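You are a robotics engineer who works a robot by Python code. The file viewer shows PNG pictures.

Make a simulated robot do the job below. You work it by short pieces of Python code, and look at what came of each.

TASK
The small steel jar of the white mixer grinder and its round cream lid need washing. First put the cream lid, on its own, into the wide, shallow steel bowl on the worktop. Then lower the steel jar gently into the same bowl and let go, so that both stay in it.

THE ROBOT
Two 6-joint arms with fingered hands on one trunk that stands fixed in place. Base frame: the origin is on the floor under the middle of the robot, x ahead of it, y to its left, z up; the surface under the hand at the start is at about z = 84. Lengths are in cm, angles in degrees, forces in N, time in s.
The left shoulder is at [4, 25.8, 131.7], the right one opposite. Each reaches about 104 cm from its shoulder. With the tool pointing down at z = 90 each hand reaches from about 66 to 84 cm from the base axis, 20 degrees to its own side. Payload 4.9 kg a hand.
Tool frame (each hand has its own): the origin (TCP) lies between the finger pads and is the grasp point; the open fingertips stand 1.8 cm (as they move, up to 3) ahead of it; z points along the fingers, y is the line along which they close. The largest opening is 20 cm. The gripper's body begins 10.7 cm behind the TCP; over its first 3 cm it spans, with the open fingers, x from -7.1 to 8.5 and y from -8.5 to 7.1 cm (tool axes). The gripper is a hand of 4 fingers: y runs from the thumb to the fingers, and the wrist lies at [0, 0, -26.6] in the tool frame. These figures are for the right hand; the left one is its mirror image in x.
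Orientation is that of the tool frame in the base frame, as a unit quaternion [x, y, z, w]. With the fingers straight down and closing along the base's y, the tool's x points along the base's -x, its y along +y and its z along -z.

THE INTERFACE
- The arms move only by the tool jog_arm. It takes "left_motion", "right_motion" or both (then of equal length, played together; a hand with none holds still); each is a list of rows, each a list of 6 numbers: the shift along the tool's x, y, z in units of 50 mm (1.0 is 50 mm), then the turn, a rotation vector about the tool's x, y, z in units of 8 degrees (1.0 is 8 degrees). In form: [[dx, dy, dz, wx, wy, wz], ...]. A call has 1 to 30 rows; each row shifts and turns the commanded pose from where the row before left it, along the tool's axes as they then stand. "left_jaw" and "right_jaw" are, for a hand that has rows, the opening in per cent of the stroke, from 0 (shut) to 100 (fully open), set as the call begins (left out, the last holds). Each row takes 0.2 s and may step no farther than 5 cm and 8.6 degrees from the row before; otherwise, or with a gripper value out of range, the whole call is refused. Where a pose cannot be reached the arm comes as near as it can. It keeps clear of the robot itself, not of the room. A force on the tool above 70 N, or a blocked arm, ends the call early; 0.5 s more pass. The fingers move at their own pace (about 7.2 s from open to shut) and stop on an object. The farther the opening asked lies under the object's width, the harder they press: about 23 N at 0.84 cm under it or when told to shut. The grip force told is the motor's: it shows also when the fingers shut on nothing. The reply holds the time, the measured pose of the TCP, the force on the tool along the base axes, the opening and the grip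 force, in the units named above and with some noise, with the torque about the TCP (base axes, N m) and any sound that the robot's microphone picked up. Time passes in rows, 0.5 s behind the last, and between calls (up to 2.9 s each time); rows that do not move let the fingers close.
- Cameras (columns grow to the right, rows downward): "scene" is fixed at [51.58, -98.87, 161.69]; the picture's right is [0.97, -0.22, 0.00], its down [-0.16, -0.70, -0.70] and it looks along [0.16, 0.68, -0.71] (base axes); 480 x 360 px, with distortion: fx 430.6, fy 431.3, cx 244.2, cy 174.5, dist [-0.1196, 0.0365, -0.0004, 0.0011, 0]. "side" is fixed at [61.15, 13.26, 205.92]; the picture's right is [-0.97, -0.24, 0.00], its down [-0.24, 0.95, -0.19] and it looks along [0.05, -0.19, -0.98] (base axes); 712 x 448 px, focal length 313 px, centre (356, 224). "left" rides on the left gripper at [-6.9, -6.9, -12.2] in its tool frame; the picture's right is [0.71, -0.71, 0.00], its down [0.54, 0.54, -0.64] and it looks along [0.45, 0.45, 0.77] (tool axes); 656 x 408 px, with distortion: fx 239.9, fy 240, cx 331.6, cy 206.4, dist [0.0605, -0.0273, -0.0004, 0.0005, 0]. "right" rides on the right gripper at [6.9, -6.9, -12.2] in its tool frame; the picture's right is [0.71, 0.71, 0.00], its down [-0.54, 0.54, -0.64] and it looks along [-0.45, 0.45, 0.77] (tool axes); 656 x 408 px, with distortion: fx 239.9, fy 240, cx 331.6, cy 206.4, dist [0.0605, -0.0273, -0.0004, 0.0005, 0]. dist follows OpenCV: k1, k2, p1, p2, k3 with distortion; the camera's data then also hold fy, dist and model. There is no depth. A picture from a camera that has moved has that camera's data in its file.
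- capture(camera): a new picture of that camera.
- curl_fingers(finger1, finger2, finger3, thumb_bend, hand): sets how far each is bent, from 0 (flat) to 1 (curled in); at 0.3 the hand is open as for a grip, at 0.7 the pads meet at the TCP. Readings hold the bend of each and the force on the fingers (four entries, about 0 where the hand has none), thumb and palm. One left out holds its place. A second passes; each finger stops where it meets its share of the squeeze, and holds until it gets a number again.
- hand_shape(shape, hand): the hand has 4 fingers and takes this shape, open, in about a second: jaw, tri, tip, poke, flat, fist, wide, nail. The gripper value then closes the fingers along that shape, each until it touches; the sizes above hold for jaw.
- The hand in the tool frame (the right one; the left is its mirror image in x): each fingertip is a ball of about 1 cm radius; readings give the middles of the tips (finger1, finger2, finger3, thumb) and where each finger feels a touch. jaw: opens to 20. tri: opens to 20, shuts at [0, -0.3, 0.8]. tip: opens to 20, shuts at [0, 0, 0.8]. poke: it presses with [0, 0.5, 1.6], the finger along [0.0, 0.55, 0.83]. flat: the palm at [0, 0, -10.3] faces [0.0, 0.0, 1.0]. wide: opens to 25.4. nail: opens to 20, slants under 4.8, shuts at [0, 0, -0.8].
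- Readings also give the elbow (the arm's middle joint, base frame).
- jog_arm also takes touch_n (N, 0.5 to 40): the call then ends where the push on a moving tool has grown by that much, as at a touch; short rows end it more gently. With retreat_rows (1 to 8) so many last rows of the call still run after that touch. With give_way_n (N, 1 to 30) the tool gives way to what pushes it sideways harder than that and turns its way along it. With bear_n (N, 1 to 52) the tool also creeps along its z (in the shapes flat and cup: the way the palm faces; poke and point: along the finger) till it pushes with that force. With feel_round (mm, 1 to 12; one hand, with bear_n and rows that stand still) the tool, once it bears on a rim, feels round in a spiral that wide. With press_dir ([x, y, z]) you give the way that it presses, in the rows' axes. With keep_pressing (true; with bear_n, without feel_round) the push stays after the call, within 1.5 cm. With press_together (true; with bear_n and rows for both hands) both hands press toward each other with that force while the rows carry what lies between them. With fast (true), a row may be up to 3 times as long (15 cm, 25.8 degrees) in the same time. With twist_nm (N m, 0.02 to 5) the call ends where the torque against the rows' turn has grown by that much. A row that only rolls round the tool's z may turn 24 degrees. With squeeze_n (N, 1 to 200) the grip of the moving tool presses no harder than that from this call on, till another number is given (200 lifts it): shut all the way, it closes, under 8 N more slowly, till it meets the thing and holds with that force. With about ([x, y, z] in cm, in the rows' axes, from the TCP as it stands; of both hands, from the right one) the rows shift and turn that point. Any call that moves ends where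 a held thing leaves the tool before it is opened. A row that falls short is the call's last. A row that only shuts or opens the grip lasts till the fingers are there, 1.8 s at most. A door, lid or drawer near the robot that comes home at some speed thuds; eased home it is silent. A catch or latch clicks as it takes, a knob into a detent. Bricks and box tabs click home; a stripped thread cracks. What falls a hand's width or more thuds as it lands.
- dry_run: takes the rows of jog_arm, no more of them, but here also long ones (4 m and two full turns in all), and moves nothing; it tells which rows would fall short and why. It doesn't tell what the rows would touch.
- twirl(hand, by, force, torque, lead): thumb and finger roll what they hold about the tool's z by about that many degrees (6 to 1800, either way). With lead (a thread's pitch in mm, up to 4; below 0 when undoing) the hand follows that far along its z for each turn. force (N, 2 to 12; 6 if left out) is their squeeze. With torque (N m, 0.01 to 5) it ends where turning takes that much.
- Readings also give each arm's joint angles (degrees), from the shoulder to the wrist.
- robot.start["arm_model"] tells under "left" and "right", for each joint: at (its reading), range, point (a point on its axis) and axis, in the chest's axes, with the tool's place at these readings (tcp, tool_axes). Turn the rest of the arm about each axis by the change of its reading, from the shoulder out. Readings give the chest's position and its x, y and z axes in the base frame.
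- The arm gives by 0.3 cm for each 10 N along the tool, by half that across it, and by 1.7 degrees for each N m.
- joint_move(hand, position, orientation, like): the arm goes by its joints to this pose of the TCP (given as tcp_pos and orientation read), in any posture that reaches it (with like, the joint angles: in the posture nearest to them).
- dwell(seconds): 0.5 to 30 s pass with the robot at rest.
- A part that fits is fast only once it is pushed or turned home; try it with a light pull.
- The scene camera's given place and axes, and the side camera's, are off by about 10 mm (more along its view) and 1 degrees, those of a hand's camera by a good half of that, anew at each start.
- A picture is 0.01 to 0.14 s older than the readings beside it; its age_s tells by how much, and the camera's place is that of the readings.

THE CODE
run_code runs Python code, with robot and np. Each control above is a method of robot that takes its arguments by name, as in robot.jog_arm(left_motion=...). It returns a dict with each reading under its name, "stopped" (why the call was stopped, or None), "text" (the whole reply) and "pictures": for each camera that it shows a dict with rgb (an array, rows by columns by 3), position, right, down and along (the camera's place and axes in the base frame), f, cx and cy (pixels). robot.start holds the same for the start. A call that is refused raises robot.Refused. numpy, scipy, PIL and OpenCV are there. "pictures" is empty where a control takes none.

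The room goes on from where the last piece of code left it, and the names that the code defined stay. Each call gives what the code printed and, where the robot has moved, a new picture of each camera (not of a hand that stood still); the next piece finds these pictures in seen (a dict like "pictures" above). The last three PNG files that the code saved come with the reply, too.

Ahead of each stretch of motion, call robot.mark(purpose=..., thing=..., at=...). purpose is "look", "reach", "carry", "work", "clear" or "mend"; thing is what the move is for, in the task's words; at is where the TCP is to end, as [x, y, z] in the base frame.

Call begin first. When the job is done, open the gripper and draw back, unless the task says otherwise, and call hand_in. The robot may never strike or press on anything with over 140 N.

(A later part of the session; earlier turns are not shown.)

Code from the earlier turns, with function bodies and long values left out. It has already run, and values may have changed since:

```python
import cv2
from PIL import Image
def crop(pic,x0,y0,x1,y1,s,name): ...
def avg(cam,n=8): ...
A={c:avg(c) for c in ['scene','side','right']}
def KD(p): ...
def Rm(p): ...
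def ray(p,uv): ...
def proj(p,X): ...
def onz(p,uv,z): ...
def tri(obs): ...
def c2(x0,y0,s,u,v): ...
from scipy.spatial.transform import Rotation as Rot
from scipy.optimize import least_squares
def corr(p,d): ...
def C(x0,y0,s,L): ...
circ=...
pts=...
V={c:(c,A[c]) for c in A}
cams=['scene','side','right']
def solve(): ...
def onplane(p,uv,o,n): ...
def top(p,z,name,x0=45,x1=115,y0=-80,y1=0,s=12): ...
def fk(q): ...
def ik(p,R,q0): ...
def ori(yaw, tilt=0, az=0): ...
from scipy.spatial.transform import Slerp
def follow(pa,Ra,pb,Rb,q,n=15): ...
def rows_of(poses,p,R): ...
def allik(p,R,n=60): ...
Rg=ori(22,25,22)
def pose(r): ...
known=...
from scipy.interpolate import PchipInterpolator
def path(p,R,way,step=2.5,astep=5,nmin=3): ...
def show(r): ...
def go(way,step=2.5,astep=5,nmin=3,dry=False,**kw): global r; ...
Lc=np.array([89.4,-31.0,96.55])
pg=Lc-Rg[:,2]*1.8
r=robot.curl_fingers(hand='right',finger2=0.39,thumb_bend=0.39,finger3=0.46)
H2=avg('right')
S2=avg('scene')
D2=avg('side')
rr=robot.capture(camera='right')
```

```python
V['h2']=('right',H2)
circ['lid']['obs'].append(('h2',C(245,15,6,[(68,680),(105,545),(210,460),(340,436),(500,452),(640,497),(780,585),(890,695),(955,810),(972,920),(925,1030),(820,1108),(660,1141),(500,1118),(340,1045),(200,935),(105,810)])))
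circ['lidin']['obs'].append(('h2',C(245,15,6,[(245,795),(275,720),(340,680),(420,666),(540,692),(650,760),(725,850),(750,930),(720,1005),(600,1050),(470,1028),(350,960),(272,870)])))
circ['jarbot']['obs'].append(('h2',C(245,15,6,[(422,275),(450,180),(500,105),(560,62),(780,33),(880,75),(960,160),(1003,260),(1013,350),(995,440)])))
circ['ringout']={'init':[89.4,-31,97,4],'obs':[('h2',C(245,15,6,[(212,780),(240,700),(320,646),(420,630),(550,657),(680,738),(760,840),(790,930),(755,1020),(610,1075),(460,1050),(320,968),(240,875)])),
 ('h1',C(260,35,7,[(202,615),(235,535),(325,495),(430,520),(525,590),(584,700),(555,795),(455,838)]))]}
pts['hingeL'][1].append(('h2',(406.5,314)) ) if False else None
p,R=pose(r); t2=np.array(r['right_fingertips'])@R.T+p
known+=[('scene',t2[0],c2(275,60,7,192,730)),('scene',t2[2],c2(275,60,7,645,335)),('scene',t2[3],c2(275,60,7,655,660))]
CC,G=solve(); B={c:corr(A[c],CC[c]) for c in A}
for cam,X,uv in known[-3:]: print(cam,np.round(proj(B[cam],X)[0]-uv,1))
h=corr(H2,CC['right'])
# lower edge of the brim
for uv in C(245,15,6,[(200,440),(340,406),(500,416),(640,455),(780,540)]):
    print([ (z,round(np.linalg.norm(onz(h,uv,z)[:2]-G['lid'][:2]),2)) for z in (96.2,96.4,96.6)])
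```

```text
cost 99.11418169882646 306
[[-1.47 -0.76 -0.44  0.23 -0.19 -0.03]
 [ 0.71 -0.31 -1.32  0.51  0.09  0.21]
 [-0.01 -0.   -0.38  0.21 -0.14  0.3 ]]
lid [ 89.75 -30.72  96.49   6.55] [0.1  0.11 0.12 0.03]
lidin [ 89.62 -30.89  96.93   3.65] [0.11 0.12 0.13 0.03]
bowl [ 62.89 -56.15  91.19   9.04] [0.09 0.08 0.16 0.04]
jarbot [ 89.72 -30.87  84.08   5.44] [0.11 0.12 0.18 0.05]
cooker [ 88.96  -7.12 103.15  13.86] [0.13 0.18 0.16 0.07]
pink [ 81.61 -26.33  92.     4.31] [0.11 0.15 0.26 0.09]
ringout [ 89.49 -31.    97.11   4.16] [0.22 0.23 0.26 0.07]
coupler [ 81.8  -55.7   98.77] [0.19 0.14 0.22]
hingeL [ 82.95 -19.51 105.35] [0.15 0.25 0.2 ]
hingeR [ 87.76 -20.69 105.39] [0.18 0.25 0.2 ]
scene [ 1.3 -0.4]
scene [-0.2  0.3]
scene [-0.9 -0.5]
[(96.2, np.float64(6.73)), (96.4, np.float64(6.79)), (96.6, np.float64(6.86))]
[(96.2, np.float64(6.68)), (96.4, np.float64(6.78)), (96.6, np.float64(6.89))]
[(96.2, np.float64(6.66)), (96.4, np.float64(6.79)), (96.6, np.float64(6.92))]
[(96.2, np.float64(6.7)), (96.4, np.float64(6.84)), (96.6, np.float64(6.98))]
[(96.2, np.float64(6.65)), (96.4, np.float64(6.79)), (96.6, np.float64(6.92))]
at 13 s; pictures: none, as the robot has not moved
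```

```python
print([ (robot.capture(camera='right')['pictures']['right']['position']) for _ in range(3)])
print(H2['position'],p+R@np.array([6.9,-6.9,-12.2]), Rm(H2)@R)
o={k:v for k,v in circ['lid']['obs']}
circ['lid']['obs']=[('scene',o['scene'][:7]),('right',o['right'][[0,6,7,8,9,10]]),('side',o['side'][:7]),('h1',o['h1'][[0,9,10,11,12,13,14,15]]),('h2',o['h2'])]
circ['lidlow']={'init':[89.6,-31,96.1,6.5],'obs':[('scene',o['scene'][7:]),('right',o['right'][1:6]),('side',o['side'][7:]),('h1',o['h1'][1:9]),('h2',C(245,15,6,[(110,520),(200,442),(340,406),(500,416),(640,455),(780,540),(890,640),(965,775)]))]}
def solve():
    hv=[k for k in V if V[k][0]=='right']
    x0=np.r_[np.zeros(18),np.concatenate([c['init'] for c in circ.values()]),np.concatenate([p[0] for p in pts.values()]),np.zeros(6*len(hv))]
    def views(x):
        Q={k:corr(p,x[6*cams.index(c):6*cams.index(c)+6]) for k,(c,p) in V.items()}
        e=x[-6*len(hv):].reshape(-1,6)
        for k,d in zip(hv,e): Q[k]=corr(Q[k],d)
        return Q,e
    def res(x):
        Q,e=views(x)
        r=[x[:6]/np.array([.7,.7,1.2,.7,.7,.7]),x[6:12]/np.array([.7,.7,1.2,.7,.7,.7]),x[12:18]/np.array([.4,.4,.6,.4,.4,.4]),(e/np.array([.07,.07,.07,.2,.2,.2])).ravel()]
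        i=18;Z={}
        for n,c in circ.items():
            X=x[i:i+4];i+=4;Z[n]=X
            for cam,uv in c['obs']:
                W=onz(Q[cam],uv,X[2]); d=W[:,:2]-X[:2]; W2=W.copy(); W2[:,:2]=X[:2]+d/np.linalg.norm(d,axis=1)[:,None]*X[3]
                r.append(np.linalg.norm(proj(Q[cam],W2)-uv,axis=1)*np.sign(np.linalg.norm(d,axis=1)-X[3])/.7)
        r.append((Z['lid']-Z['lidlow'])[[0,1,3]]/.03); r.append((Z['lid']-Z['lidin'])[:2]/.05); r.append((Z['ringout']-Z['lidin'])[:3]/.03)
        for n,(_,o) in pts.items():
            X=x[i:i+3];i+=3
            for cam,uv in o: r.append((proj(Q[cam],X)[0]-uv)/1.2)
        for cam,X,uv in known: r.append((proj(Q[cam],X)[0]-uv)/(1.5 if V[cam][0]=='right' else .9))
        return np.concatenate(r)
    s=least_squares(res,x0); x=s.x
    sd=np.sqrt(np.diag(np.linalg.pinv(s.jac.T@s.jac)))
    print('cost',s.cost,len(s.fun)); print(np.round(x[:18].reshape(3,6),2)); Q,e=views(x); print(np.round(e,2))
    i=18;out={}
    for n in circ: print(n,np.round(x[i:i+4],2),np.round(sd[i:i+4],2)); out[n]=x[i:i+4]; i+=4
    for n in pts: print(n,np.round(x[i:i+3],2),np.round(sd[i:i+3],2)); out[n]=x[i:i+3]; i+=3
    return {c:x[6*k:6*k+6] for k,c in enumerate(cams)},out,Q
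CC,G,B=solve()
im=cv2.resize(H2['rgb'],None,fx=2,fy=2,interpolation=cv2.INTER_CUBIC)
for X in t2:
    d=X-B['h2']['position']; d/=np.linalg.norm(d); a=np.cross(d,[0,0,1.]);a/=np.linalg.norm(a);b=np.cross(d,a)
    uv=proj(B['h2'],[X+a*np.cos(t)+b*np.sin(t) for t in np.linspace(0,6.29,40)])
    cv2.polylines(im,[np.int32(uv*2+1)],True,(255,255,0),1)
Image.fromarray(im).save('a.png')
```

```text
[array([ 79.05, -42.63, 109.91]), array([ 79.05, -42.63, 109.91]), array([ 79.05, -42.63, 109.91])]
[ 79.05 -42.63 109.91] [ 79.11024046 -42.51003948 109.91936242] [[ 0.70717696  0.70703533  0.00134004]
 [-0.54024752  0.54157645 -0.64407109]
 [-0.45610675  0.45474828  0.76496446]]
cost 77.72363948736051 340
[[-1.59 -0.63 -0.33  0.13 -0.27 -0.08]
 [ 0.53 -0.28 -0.61  0.33  0.01 -0.  ]
 [ 0.13 -0.05 -0.42  0.38  0.17  0.35]]
[[-0.01 -0.01  0.04 -0.03 -0.09 -0.06]
 [ 0.01 -0.02 -0.01 -0.04 -0.03 -0.08]
 [ 0.    0.04 -0.03  0.16  0.16  0.23]]
lid [ 89.48 -31.03  96.99   6.39] [0.11 0.12 0.13 0.03]
lidin [ 89.48 -31.04  97.21   3.62] [0.11 0.12 0.13 0.02]
bowl [ 62.84 -56.19  91.36   9.02] [0.09 0.1  0.17 0.04]
jarbot [ 89.91 -30.76  83.97   5.47] [0.15 0.15 0.21 0.05]
cooker [ 88.86  -7.48 103.37  13.77] [0.14 0.2  0.17 0.08]
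pink [ 81.53 -26.52  92.23   4.26] [0.13 0.17 0.26 0.09]
ringout [ 89.48 -31.02  97.23   4.17] [0.12 0.12 0.13 0.03]
lidlow [ 89.47 -31.06  96.6    6.45] [0.11 0.12 0.13 0.04]
coupler [ 81.67 -55.79  98.95] [0.27 0.2  0.31]
hingeL [ 82.85 -19.74 105.51] [0.22 0.36 0.28]
hingeR [ 87.63 -20.93 105.56] [0.26 0.35 0.28]
at 13 s; pictures: a.png
```

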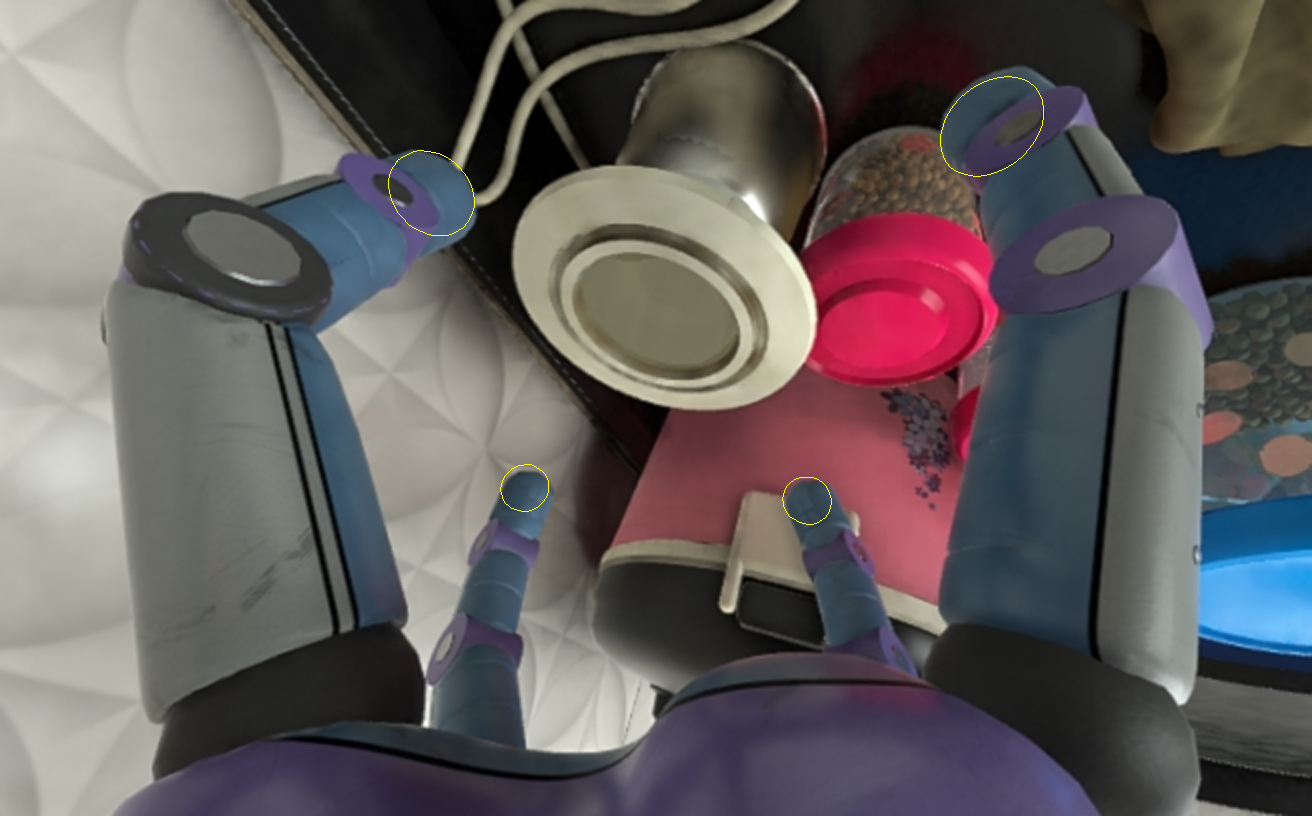

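```python
Lc=np.array([89.55,-30.95,96.5]); pg=Lc-0.9*Rg[:,2]
go([(pg,Rg)],step=1.2)
p,R=pose(r); t3=np.array(r['right_fingertips'])@R.T+p; print(t3)
H3=avg('right'); crop(H3,170,40,450,290,4,'a.png')
crop(avg('scene'),275,70,395,200,7,'b.png')
```

```text
time: 14.1
right_tcp_pos: [89.25, -31.21, 97.31]
right_orientation: [-0.187, 0.958, 0.038, 0.212]
right_contact_force: [-1.0, 0.7, 0.9]
right_ft_torque: [-0.01, -0.02, 0.0]
right_grip_width: 12.46
right_gripper_force: 0.0
right_shape: fingers
right_bend: [0.3, 0.39, 0.4, 0.38]
right_finger forces: [0.1, 0.0, 0.0, 0.0, 0.0, 0.0]
right_fingertips: [[10.88, -0.05, 0.75], [0.0, 8.77, 0.9], [-8.49, -0.03, 1.22], [0.04, -8.66, 0.87]]
right_joint angles: [66.3, 7.4, 0.0, 30.5, 41.0, -89.3, -93.0]
right_elbow: [39.21, -30.56, 119.84]
right joints allow a turn about the tool's z of: [260.0, -70.0]
[[ 80.42341703 -34.86837686  92.0519479 ]
 [ 86.31668053 -22.94223909  96.43669226]
 [ 96.8717618  -28.14442889  99.77585094]
 [ 92.80291245 -39.1200313   96.56012135]]
at 14 s; pictures: scene, right, side, a.png, b.png
```

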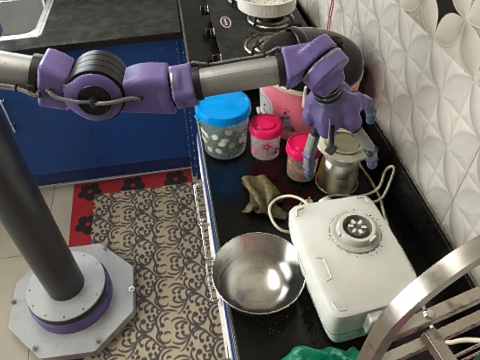

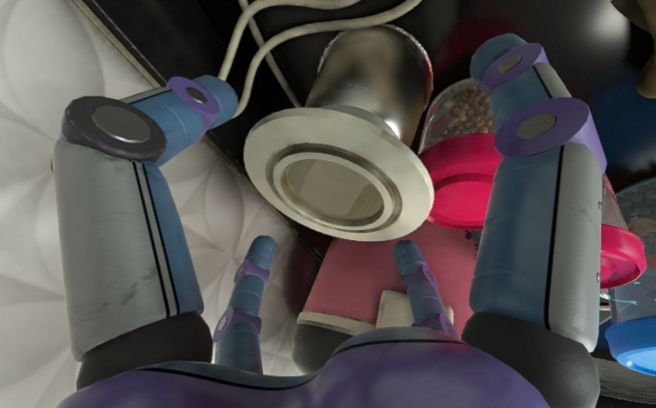

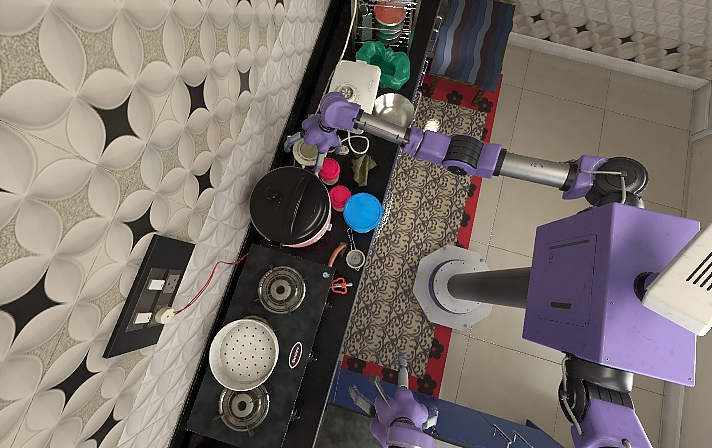

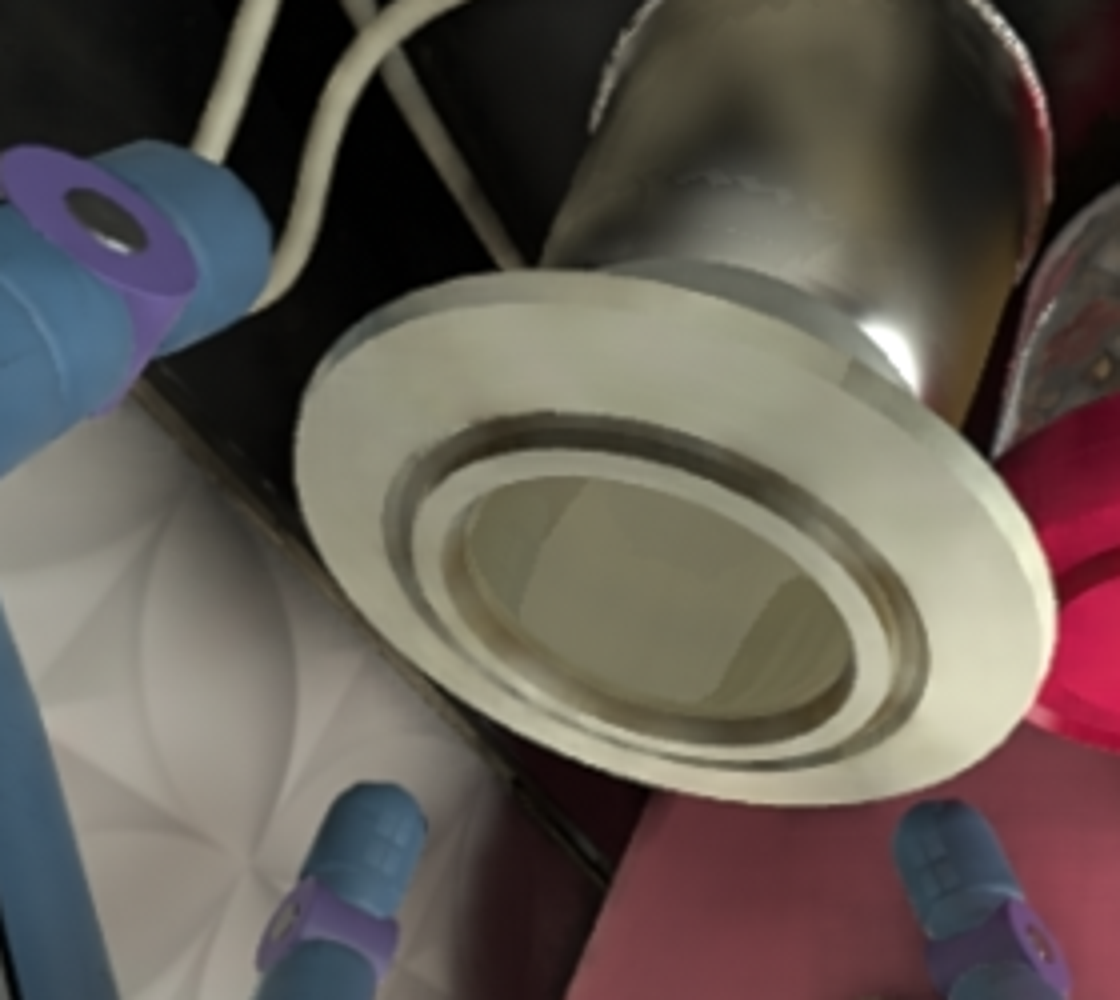

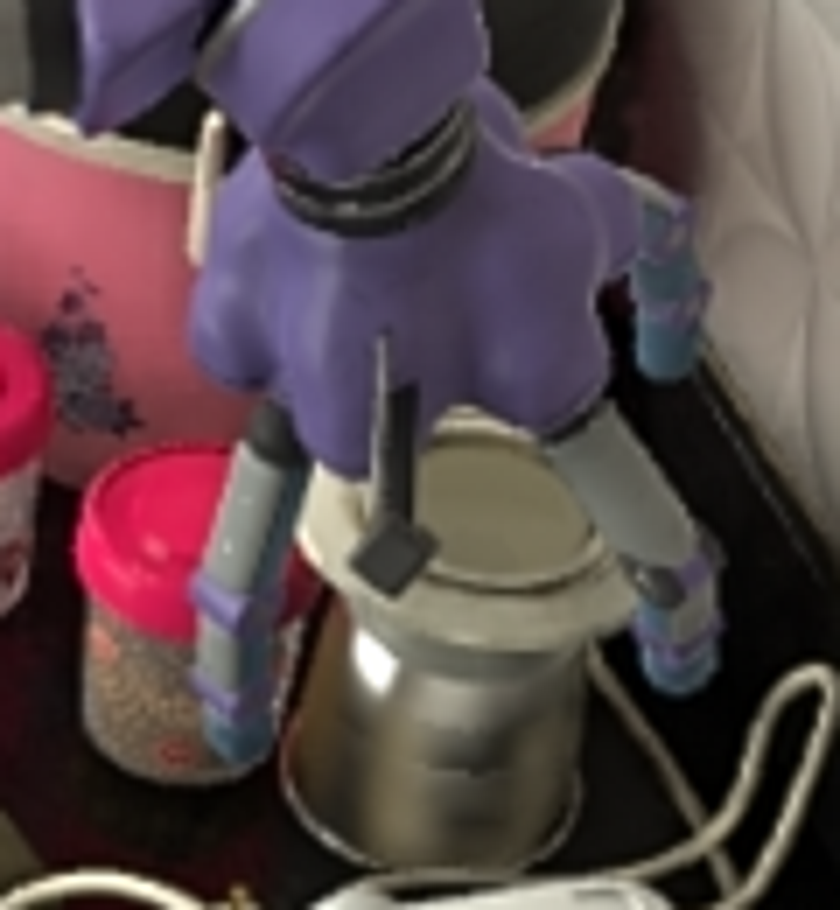

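```python
V['h3']=('right',H3)
circ['lid']['obs'].append(('h3',C(170,40,4,[(295,455),(325,372),(400,323),(520,302),(660,318),(840,385),(960,470),(1030,570),(1040,680),(960,770),(820,805),(680,790),(540,742),(420,665),(330,565)])))
circ['lidlow']['obs'].append(('h3',C(170,40,4,[(335,340),(410,292),(520,268),(660,282),(850,354),(970,440),(1040,545)])))
circ['lidin']['obs'].append(('h3',C(170,40,4,[(443,550),(480,496),(570,475),(680,495),(790,555),(850,635),(850,695),(800,735),(720,745),(600,715),(500,650),(455,595)])))
circ['ringout']['obs'].append(('h3',C(170,40,4,[(412,535),(455,474),(560,447),(690,468),(810,535),(880,625),(880,700),(820,750),(720,762),(590,730),(480,660),(425,590)])))
CC,G,B=solve()
```

```text
cost 99.50112345157599 392
[[-1.49 -0.64 -0.38  0.14 -0.19 -0.11]
 [ 0.53 -0.39 -0.77  0.43 -0.    0.05]
 [ 0.02  0.02 -0.43  0.24 -0.03  0.19]]
[[-0.   -0.02  0.04 -0.03 -0.07 -0.02]
 [ 0.02 -0.02 -0.01  0.   -0.03 -0.07]
 [ 0.05  0.    0.02  0.17  0.1   0.29]
 [-0.07  0.04 -0.05 -0.08 -0.01 -0.16]]
lid [ 89.49 -30.96  96.93   6.38] [0.11 0.11 0.12 0.03]
lidin [ 89.49 -30.96  97.11   3.64] [0.11 0.12 0.12 0.02]
bowl [ 62.82 -56.15  91.27   9.03] [0.09 0.1  0.17 0.04]
jarbot [ 89.84 -30.73  83.91   5.48] [0.14 0.15 0.21 0.05]
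cooker [ 88.87  -7.39 103.31  13.78] [0.14 0.19 0.16 0.07]
pink [ 81.51 -26.44  92.15   4.27] [0.13 0.16 0.26 0.09]
ringout [ 89.51 -30.95  97.14   4.19] [0.11 0.12 0.12 0.03]
lidlow [ 89.48 -31.    96.53   6.46] [0.11 0.12 0.12 0.04]
coupler [ 81.68 -55.75  98.84] [0.27 0.2  0.31]
hingeL [ 82.86 -19.67 105.49] [0.22 0.36 0.28]
hingeR [ 87.64 -20.86 105.52] [0.25 0.35 0.28]
at 14 s; pictures: none, as the robot has not moved
```

```python
r=robot.curl_fingers(hand='right',finger2=0.52,thumb_bend=0.52); show(r)
```

```text
time: 15.4
right_tcp_pos: [89.13, -31.22, 97.23]
right_orientation: [-0.187, 0.958, 0.038, 0.212]
right_contact_force: [0.3, -0.8, 0.4]
right_mean force: [-0.09, -0.31, 0.2]
right_ft_torque: [-0.03, -0.01, -0.03]
right_grip_width: 11.32
right_gripper_force: 4.2
right_shape: fingers
right_bend: [0.3, 0.44, 0.4, 0.4]
right_finger forces: [0.0, 3.9, 0.2, 0.0, 4.8, 0.1]
right_fingertips: [[10.88, -0.05, 0.75], [-0.04, 7.58, 1.05], [-8.49, -0.03, 1.22], [0.0, -6.74, 1.09]]
right_touch: [-, [0.04, 6.83, 0.77], -, [-0.12, -5.95, 0.91]]
right_joint angles: [66.2, 7.4, 0.0, 30.6, 40.9, -89.3, -93.1]
right_elbow: [39.21, -30.56, 119.84]
at 15 s; pictures: scene, right, side
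```

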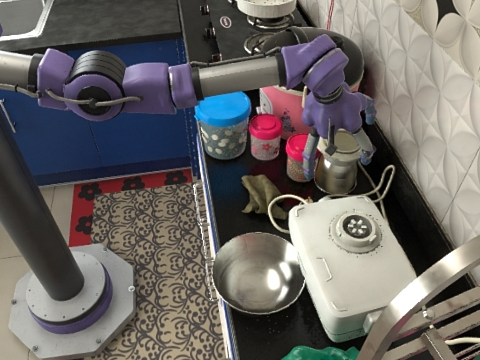

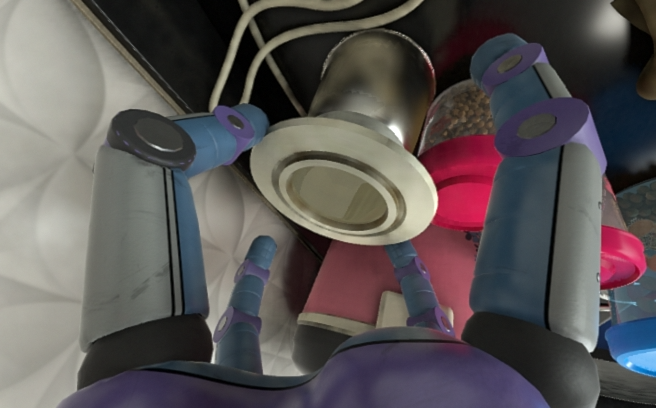

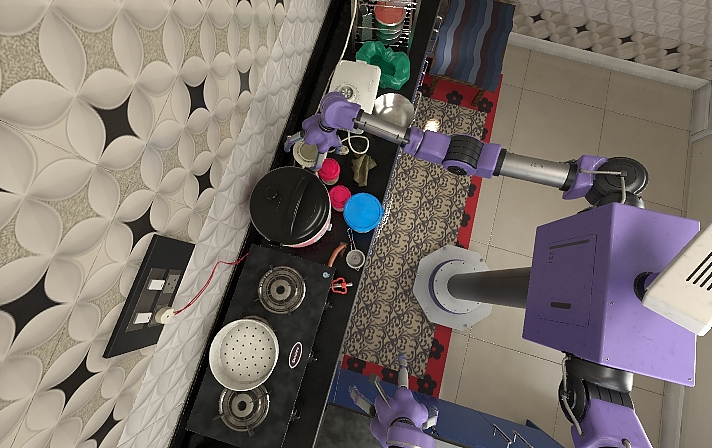

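```python
robot.mark(purpose='carry',thing='cream lid',at=[62.5,-55.9,92.0])
p,R=pose(r)
go([(p+[0,0,5]-0.3*R[:,1],Rg)],step=1.0)
crop(avg('scene'),275,70,395,200,7,'b.png')
```

```text
time: 17.2
right_tcp_pos: [89.41, -31.49, 102.21]
right_orientation: [-0.186, 0.958, 0.041, 0.214]
right_contact_force: [0.2, -0.4, 0.6]
right_ft_torque: [0.02, 0.01, 0.01]
right_grip_width: 11.22
right_gripper_force: 5.2
right_shape: fingers
right_bend: [0.3, 0.43, 0.4, 0.41]
right_finger forces: [0.0, 4.9, 0.0, 0.0, 4.9, 0.0]
right_fingertips: [[10.88, -0.05, 0.75], [0.0, 7.75, 0.97], [-8.49, -0.03, 1.22], [-0.01, -6.49, 1.07]]
right_touch: [-, [-0.02, 6.99, 0.78], -, [-0.04, -5.78, 0.88]]
right_joint angles: [68.5, 7.8, 0.0, 33.3, 43.8, -95.7, -89.6]
right_elbow: [39.56, -31.23, 121.07]
right joints allow a turn about the tool's z of: [260.0, -80.0]
at 17 s; pictures: scene, right, side, b.png
```

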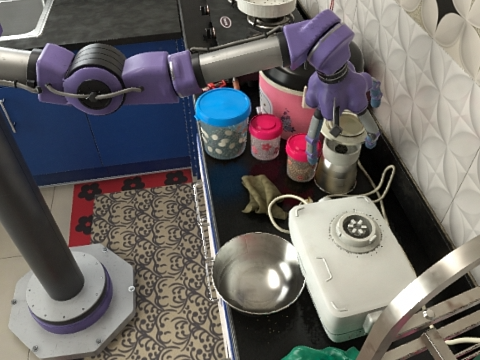

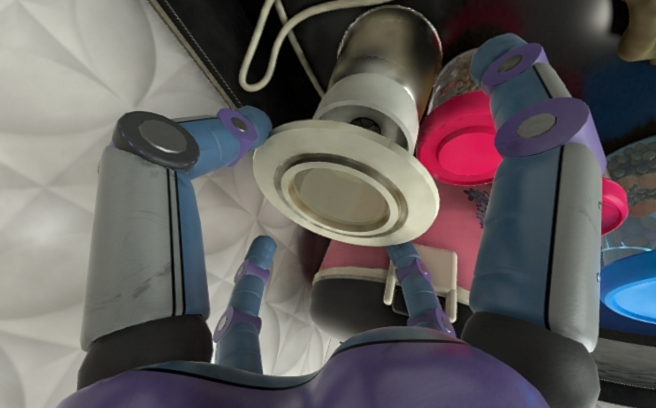

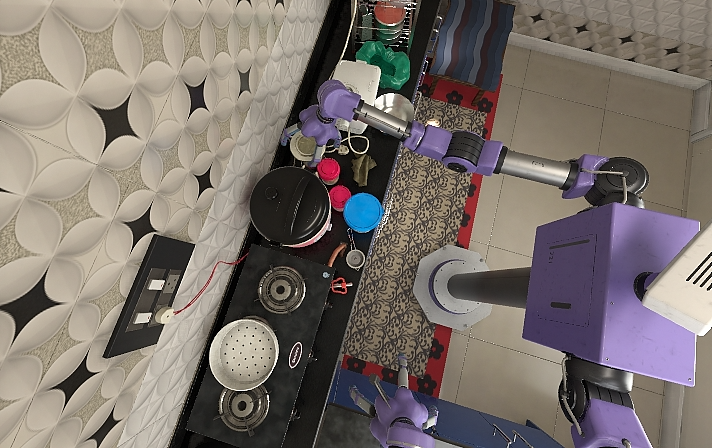

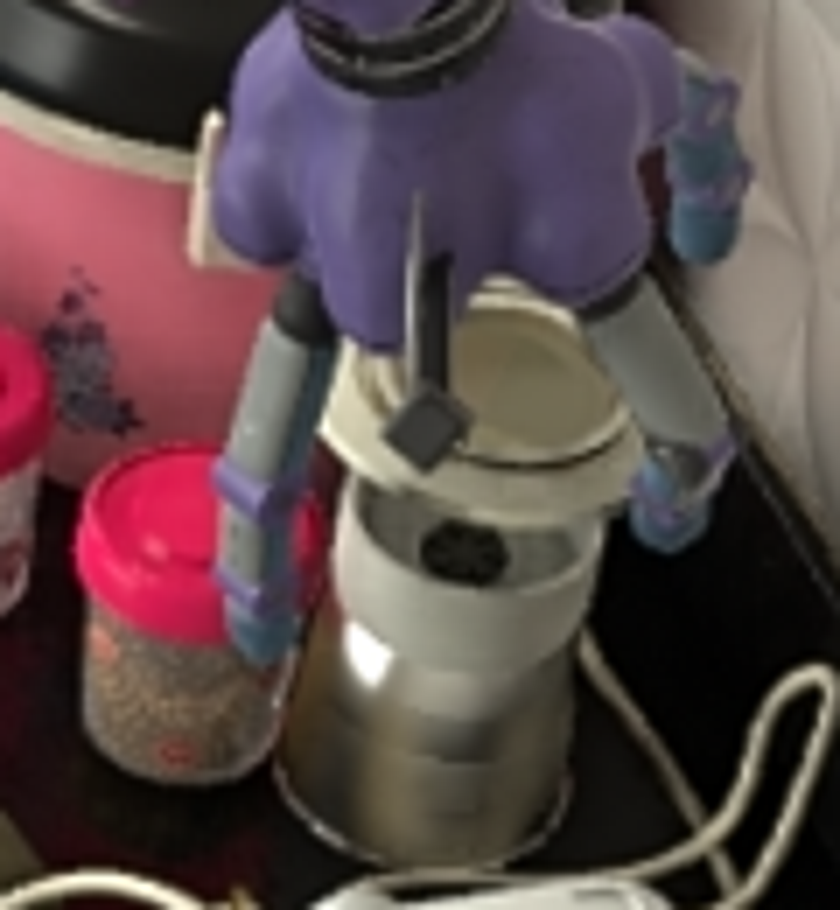

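```python
H4=avg('right'); h=corr(H4,CC['right']); p,R=pose(r)
for nm,uv,off in [('th mid',(157,137),1.35),('th dist',(238,123),1.15),('f2 dist',(424,271),1.15),('f2 mid',(446,318),1.3)]:
    X=onplane(h,uv,p+R[:,0]*off,R[:,0]); print(nm,np.round(R.T@(X-p),2))
top(B['side'],97,'a.png',45,100,-80,-30,16)
top(B['right'],97,'b.png',45,100,-80,-30,16)
top(B['scene'],97,'c.png',45,100,-80,-30,16)
Bc=np.array([62.82,-56.15,91.3])
for yaw in [45,22,-30,-45,-55]:
    Rb=ori(yaw,25,yaw)
    q,e=follow(p,R,Bc+[0,0,12],Rb,r['right_joint angles']); q2,e2=follow(Bc+[0,0,12],Rb,Bc+[0,0,1],Rb,q)
    print(yaw,np.round(q),round(e,2),np.round(q2),round(e2,2),np.round(fk(q2)[2][3]))
```

```text
th mid [ 1.35 -8.46 -5.77]
th dist [ 1.15 -7.05 -1.7 ]
f2 dist [ 1.15  8.84 -1.75]
f2 mid [ 1.3   9.31 -5.13]
45 [  31.   52.    0.   78.  110. -121.  -98.] 0.0 [  23.   48.    0.   74.   99. -107. -111.] 0.0 [ 17. -54. 110.]
22 [  23.   57.    0.   89.  100. -108.  -77.] 0.0 [ 15.  51.   0.  85.  90. -95. -87.] 0.0 [ 13. -55. 110.]
-30 [  24.   46.    0.   99.   77. -123.  -15.] 0.0 [  16.   42.    0.   95.   63. -106.  -25.] 0.0 [ 15. -51. 106.]
-45 [  27.   39.    0.   97.   72. -134.    2.] 0.0 [  19.   36.    0.   93.   57. -115.   -9.] 0.0 [ 17. -48. 104.]
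-55 [  30.   35.    0.   96.   70. -141.   13.] 0.0 [  21.   32.    0.   91.   53. -120.    1.] 0.0 [ 19. -46. 104.]
at 17 s; pictures: a.png, b.png, c.png
```

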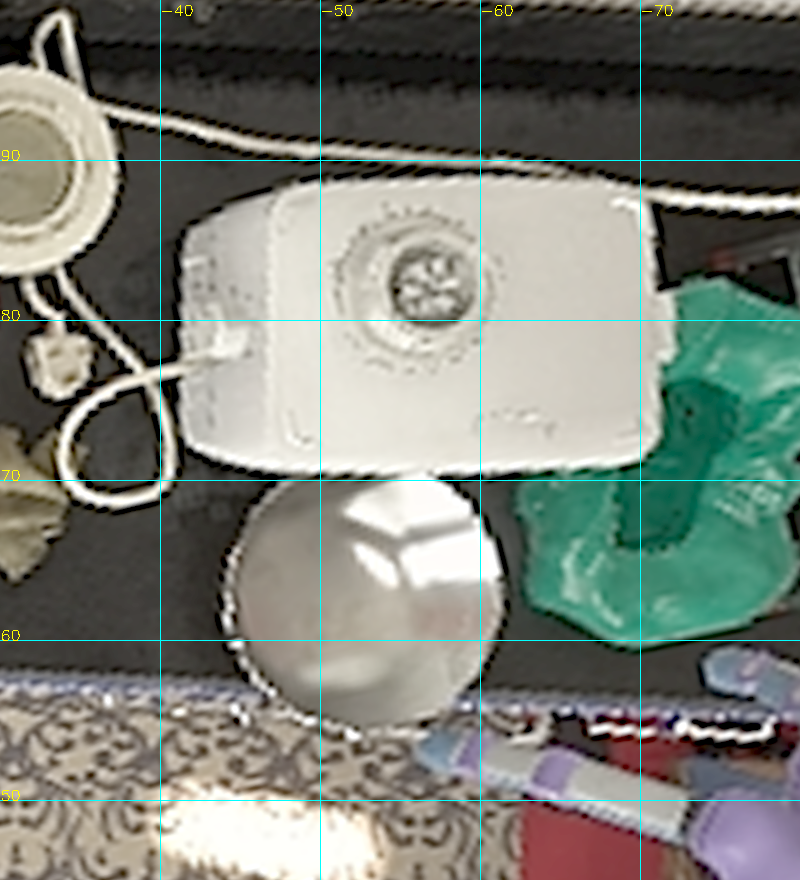

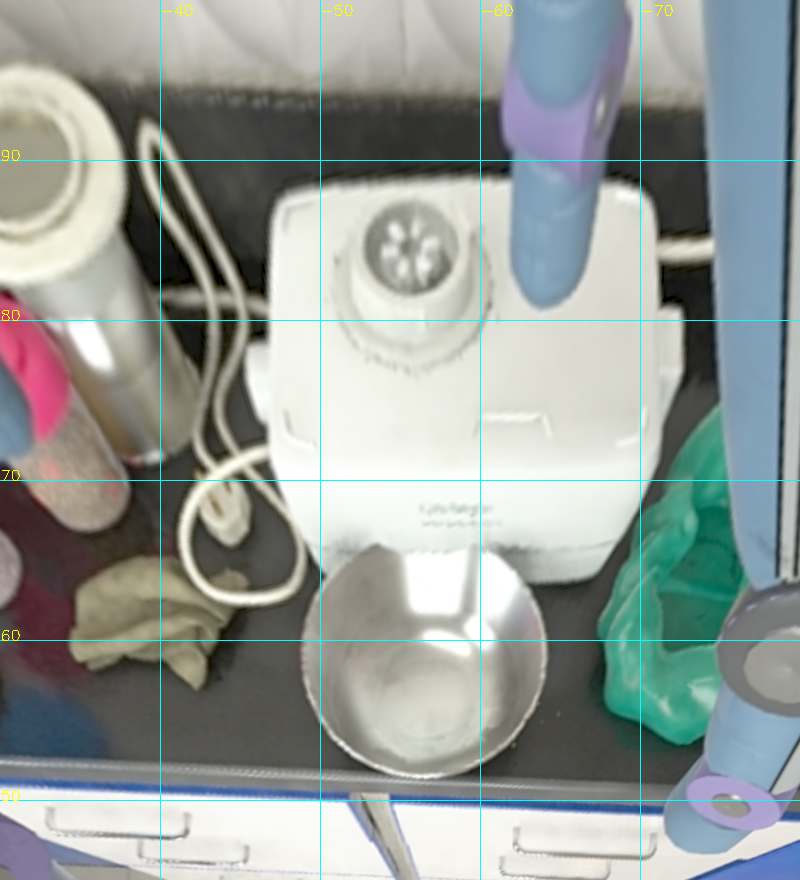

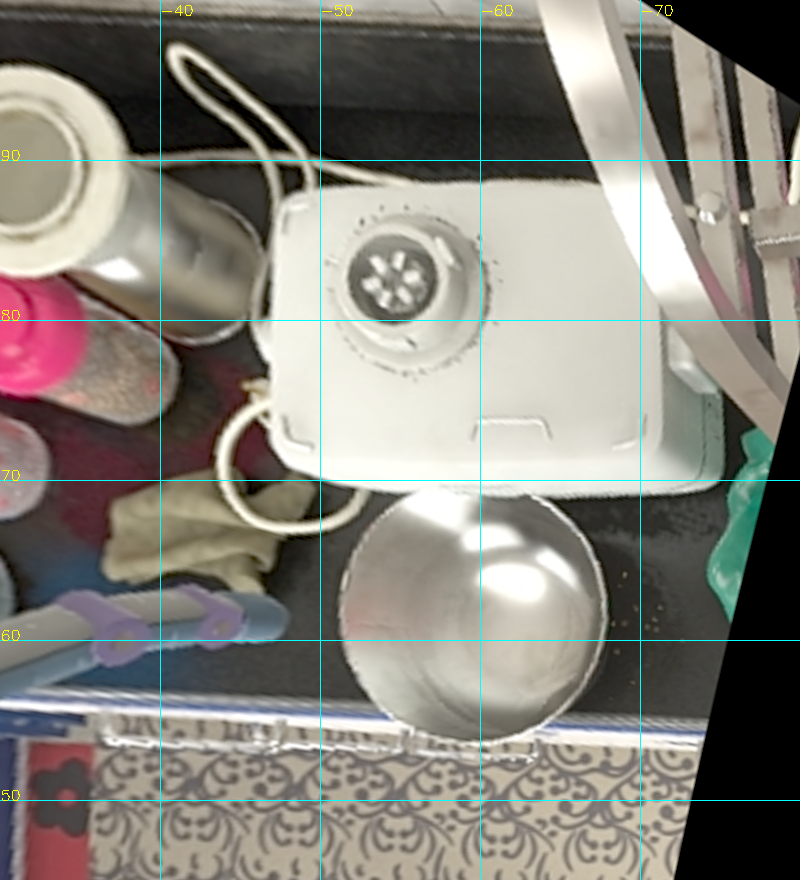

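```python
lt=np.array([0,0.6,0.85])
def W(c,yaw,tl=25,off=lt):
    Rw=ori(yaw,tl,yaw); return (np.array(c,float)-Rw@off,Rw)
way=[W([80,-36,105],28),W([67,-48,104.5],43),W([62.4,-56.1,98.5],50)]
go(way,step=2,dry=True)
go(way,step=2)
```

```text
27 every row is in reach
right fingertips at the last pose, as now bent (base frame): [[56.6, -64.1, 93.9], [57.0, -51.6, 98.4], [67.9, -50.6, 101.8], [68.0, -60.6, 98.3]]
time: 23.1
right_tcp_pos: [62.68, -56.82, 99.32]
right_orientation: [-0.411, 0.885, 0.094, 0.198]
right_contact_force: [0.4, 0.1, -0.4]
right_ft_torque: [0.01, -0.02, -0.02]
right_grip_width: 11.22
right_gripper_force: 4.8
right_shape: fingers
right_bend: [0.3, 0.43, 0.4, 0.41]
right_finger forces: [0.0, 4.9, 0.0, 0.1, 4.8, 0.1]
right_fingertips: [[10.88, -0.05, 0.75], [0.0, 7.75, 0.97], [-8.49, -0.03, 1.22], [-0.01, -6.49, 1.07]]
right_touch: [-, [0.01, 6.93, 0.78], -, [-0.07, -5.81, 0.87]]
right_joint angles: [29.6, 50.6, 0.0, 74.0, 108.1, -118.8, -107.6]
right_elbow: [18.84, -54.71, 113.0]
right joints allow a turn about the tool's z of: [280.0, -60.0]
at 23 s; pictures: scene, right, side
```

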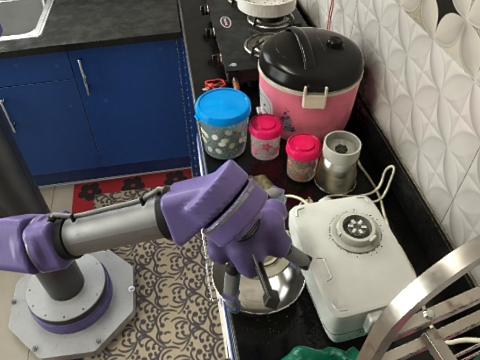

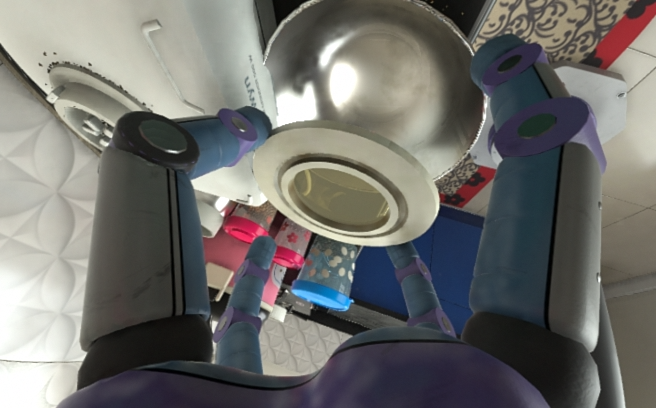

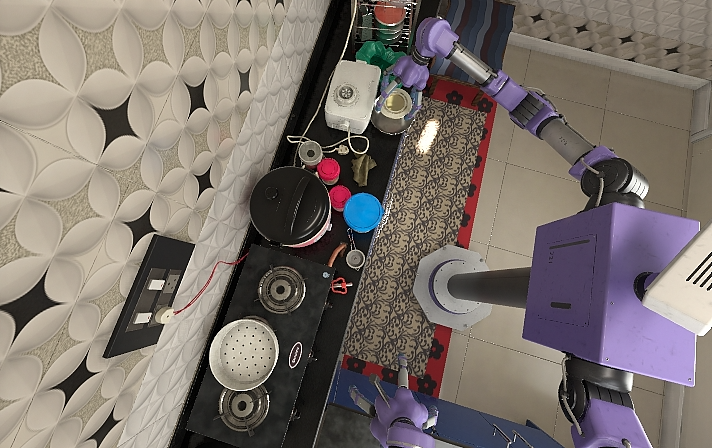

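```python
H5=avg('right'); S5=avg('scene'); D5=avg('side'); h=corr(H5,CC['right'])
def ring(c,rad=None,n=90):
    rad=c[3] if rad is None else rad
    t=np.linspace(0,2*np.pi,n); return np.c_[c[0]+rad*np.cos(t),c[1]+rad*np.sin(t),np.full(n,c[2])]
def over(pic,x0,y0,x1,y1,s,name,curves):
    im=cv2.resize(pic['rgb'][y0:y1,x0:x1],None,fx=s,fy=s,interpolation=cv2.INTER_CUBIC)
    for X in curves:
        for u in (proj(pic,X)-[x0,y0]+.5)*s-.5: cv2.circle(im,(int(u[0]),int(u[1])),2,(0,255,0),-1)
    Image.fromarray(im).save(name)
over(h,200,0,520,260,4,'a.png',[ring(G['bowl'])])
crop(S5,275,115,385,205,10,'b.png'); crop(D5,285,125,355,195,14,'c.png')
print(onz(h,(264,63),91.3))
```

```text
[ 70.50859426 -59.88469347  91.3       ]
at 23 s; pictures: a.png, b.png, c.png
```

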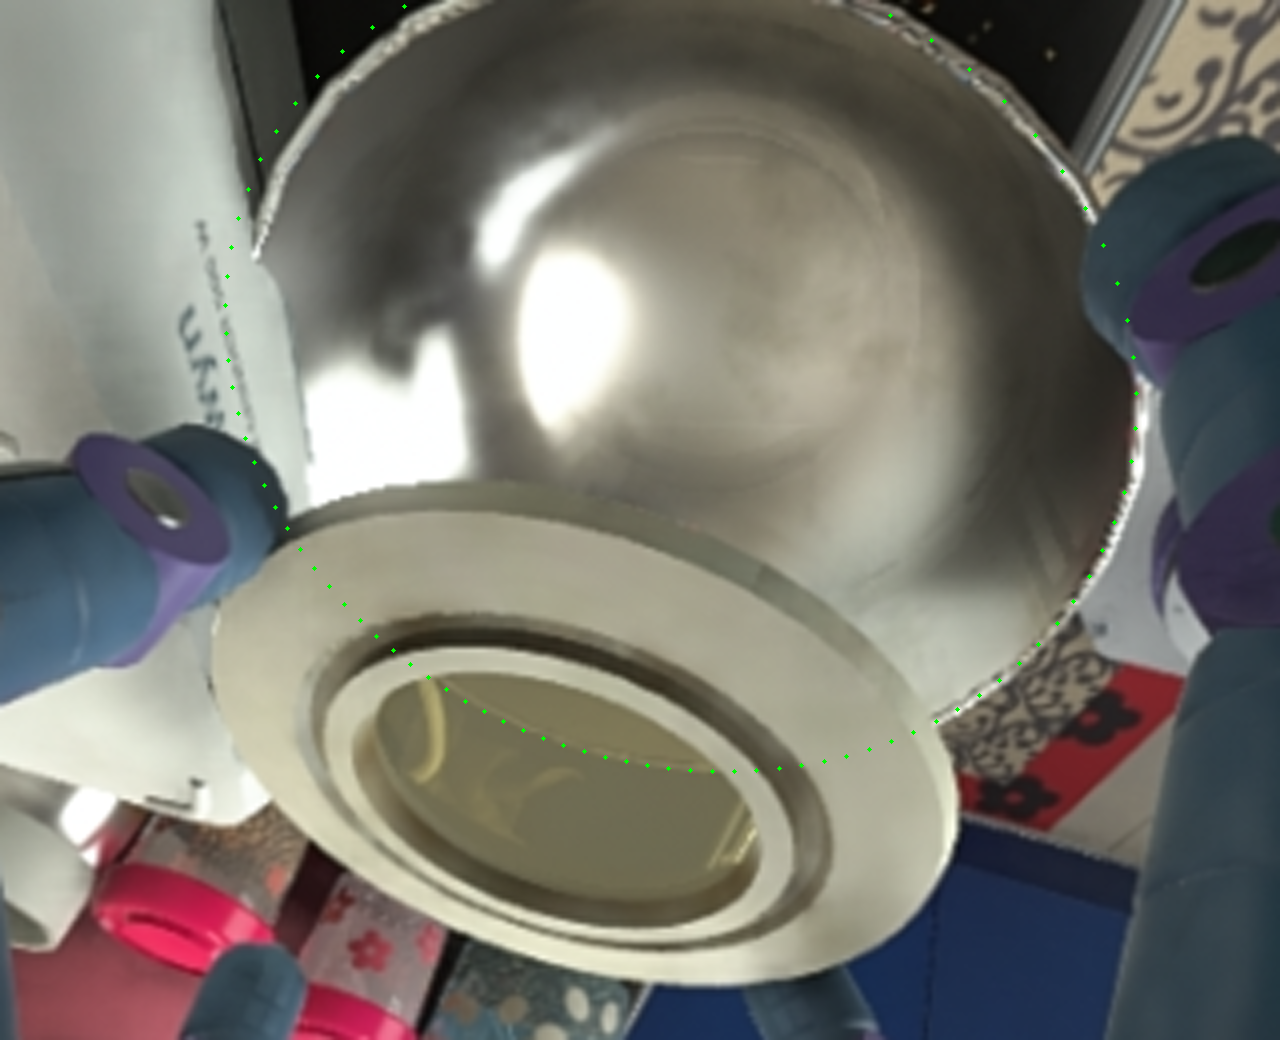

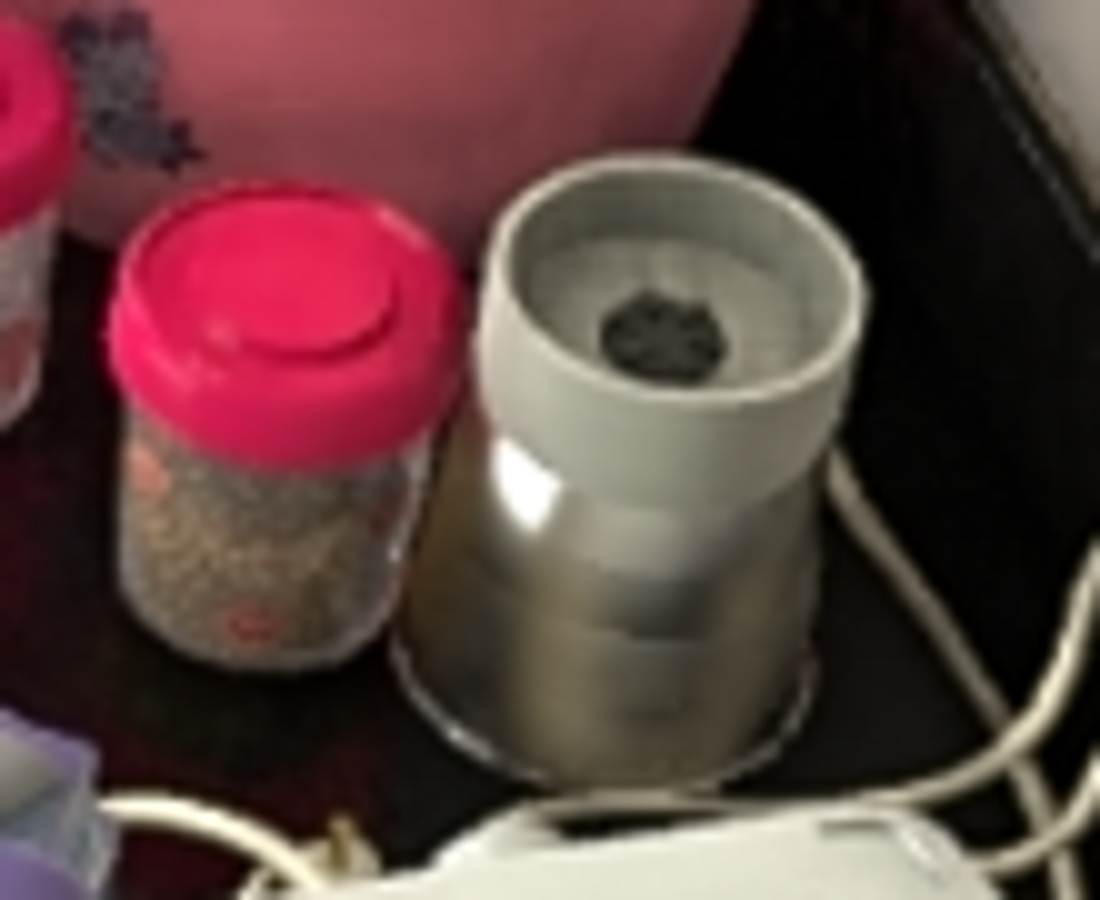

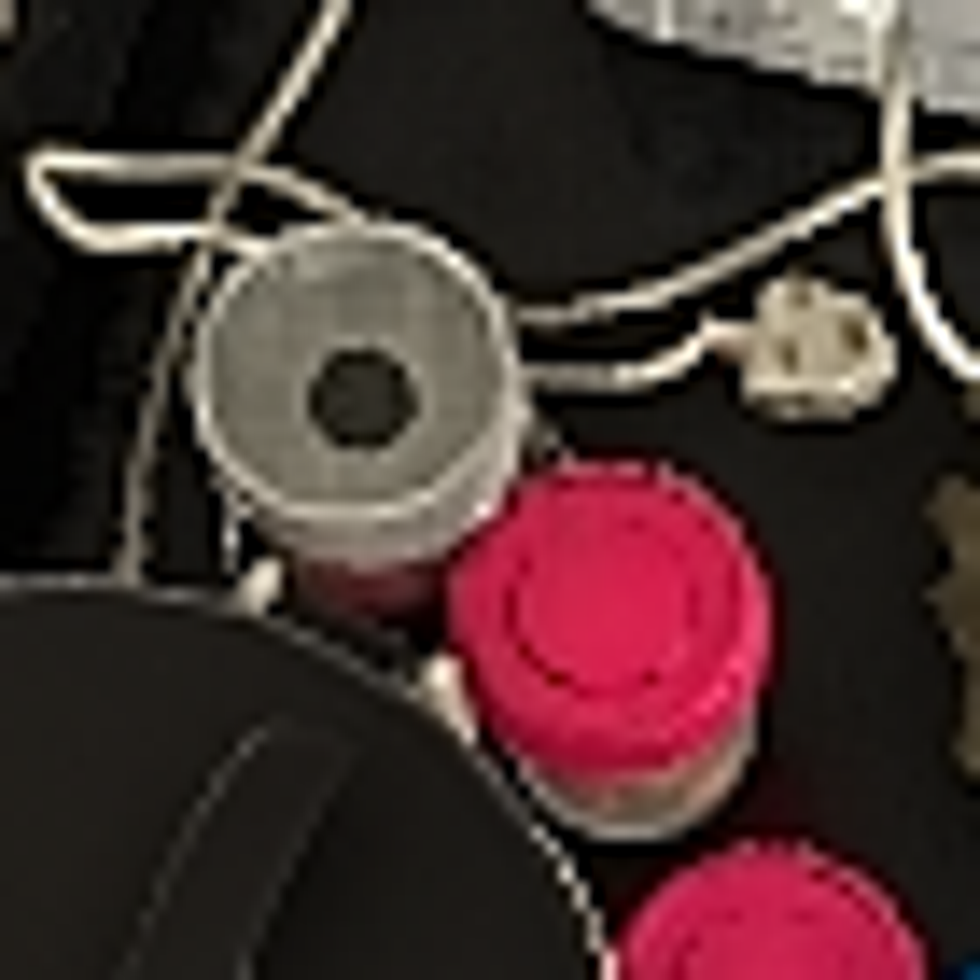

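```python
V['h5']=('right',H5)
circ['bowl']['obs'].append(('h5',C(200,0,4,[(255,250),(280,165),(330,90),(400,30),(450,5),(870,5),(960,55),(1040,130),(1092,210),(1143,420),(1130,510),(1090,590),(1020,665),(945,720),(480,695),(560,738),(680,765)])))
circ['jartop']={'init':[89.4,-30.6,96,4.3],'obs':[
 ('scene',C(275,115,10,[(488,255),(530,188),(640,152),(760,175),(840,230),(868,295),(840,360),(770,398),(690,407),(590,384),(515,325)])),
 ('side',C(285,125,14,[(190,380),(230,280),(350,220),(460,255),(515,350),(490,460),(360,525),(240,485)]))]}
circ['jarbot2']={'init':[89.4,-30.6,84,5.3],'obs':[('scene',C(275,115,10,[(388,645),(410,700),(455,745),(520,783),(730,778),(780,738),(816,670)]))]}
CC,G,B=solve()
print(onz(B['h5'],(264,63),G['bowl'][2]))
```

```text
cost 110.39030934201159 441
[[-1.47 -0.59 -0.43  0.1  -0.17 -0.18]
 [ 0.57 -0.5  -0.74  0.47  0.04 -0.06]
 [-0.01  0.04 -0.56  0.23  0.03  0.13]]
[[ 0.02 -0.03  0.07 -0.07 -0.16 -0.13]
 [ 0.03 -0.02 -0.01  0.01 -0.08 -0.08]
 [ 0.07  0.    0.03  0.16  0.05  0.29]
 [-0.05  0.03 -0.04 -0.1  -0.04 -0.15]
 [-0.07  0.02 -0.06  0.06  0.24  0.1 ]]
lid [ 89.47 -31.02  96.97   6.39] [0.1  0.11 0.12 0.03]
lidin [ 89.47 -31.03  97.16   3.64] [0.1  0.11 0.12 0.02]
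bowl [ 62.76 -56.12  91.18   9.02] [0.07 0.09 0.13 0.04]
jarbot [ 89.8  -30.8   83.98   5.48] [0.13 0.14 0.2  0.05]
cooker [ 88.89  -7.45 103.34  13.78] [0.14 0.18 0.16 0.07]
pink [ 81.49 -26.48  92.17   4.27] [0.12 0.16 0.25 0.09]
ringout [ 89.49 -31.01  97.19   4.2 ] [0.1  0.11 0.12 0.03]
lidlow [ 89.46 -31.06  96.58   6.47] [0.1  0.11 0.12 0.04]
jartop [ 89.38 -30.5   96.3    4.42] [0.13 0.15 0.16 0.05]
jarbot2 [ -7667.67 -13481.46  15591.68   1067.91] [64.17 53.64 50.3  26.11]
coupler [ 81.65 -55.79  98.83] [0.26 0.2  0.31]
hingeL [ 82.85 -19.72 105.55] [0.22 0.36 0.28]
hingeR [ 87.64 -20.92 105.58] [0.25 0.34 0.28]
[ 70.87444456 -59.80725365  91.18393009]
at 23 s; pictures: none, as the robot has not moved
```

```python
off=np.array([0,1.0,1.02])
way=[W([62.6,-56.12,93],50,off=off),W([62.68,-56.15,90.1],50,off=off)]
go(way,step=0.8,touch_n=3)
p,R=pose(r); print(np.array(r['right_fingertips'])@R.T+p)
H6=avg('right'); over(corr(H6,CC['right']),170,30,520,300,3,'a.png',[ring(G['bowl'])])
crop(avg('side'),360,70,440,145,12,'c.png')
```

```text
time: 27.2
right_tcp_pos: [63.18, -57.07, 91.58]
right_orientation: [-0.413, 0.885, 0.09, 0.194]
right_contact_force: [-0.1, -0.3, 0.6]
right_ft_torque: [0.03, 0.05, 0.01]
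right_grip_width: 11.19
right_gripper_force: 9.4
right_shape: fingers
right_bend: [0.3, 0.43, 0.4, 0.41]
right_finger forces: [0.0, 9.3, 0.0, 0.0, 9.3, 0.1]
right_fingertips: [[10.88, -0.05, 0.75], [-0.01, 7.82, 1.01], [-8.49, -0.03, 1.22], [0.02, -6.47, 1.11]]
right_touch: [-, [0.12, 7.6, 0.75], -, [0.14, -6.19, 1.03]]
right_joint angles: [27.2, 46.4, 0.0, 68.3, 99.5, -110.8, -117.6]
right_elbow: [18.77, -52.67, 110.43]
right joints allow a turn about the tool's z of: [290.0, -50.0]
stopped in row 15 (right hand): the force on the tool changed by as much as was asked; the commanded pose now lies on the row's line, as far along as the tool got
[[ 57.07286054 -64.43937441  86.35175282]
 [ 57.46530309 -51.71584177  90.65922378]
 [ 68.48438856 -50.78666481  94.01978706]
 [ 68.42500425 -60.88600372  90.56933389]]
at 27 s; pictures: scene, right, side, a.png, c.png
```

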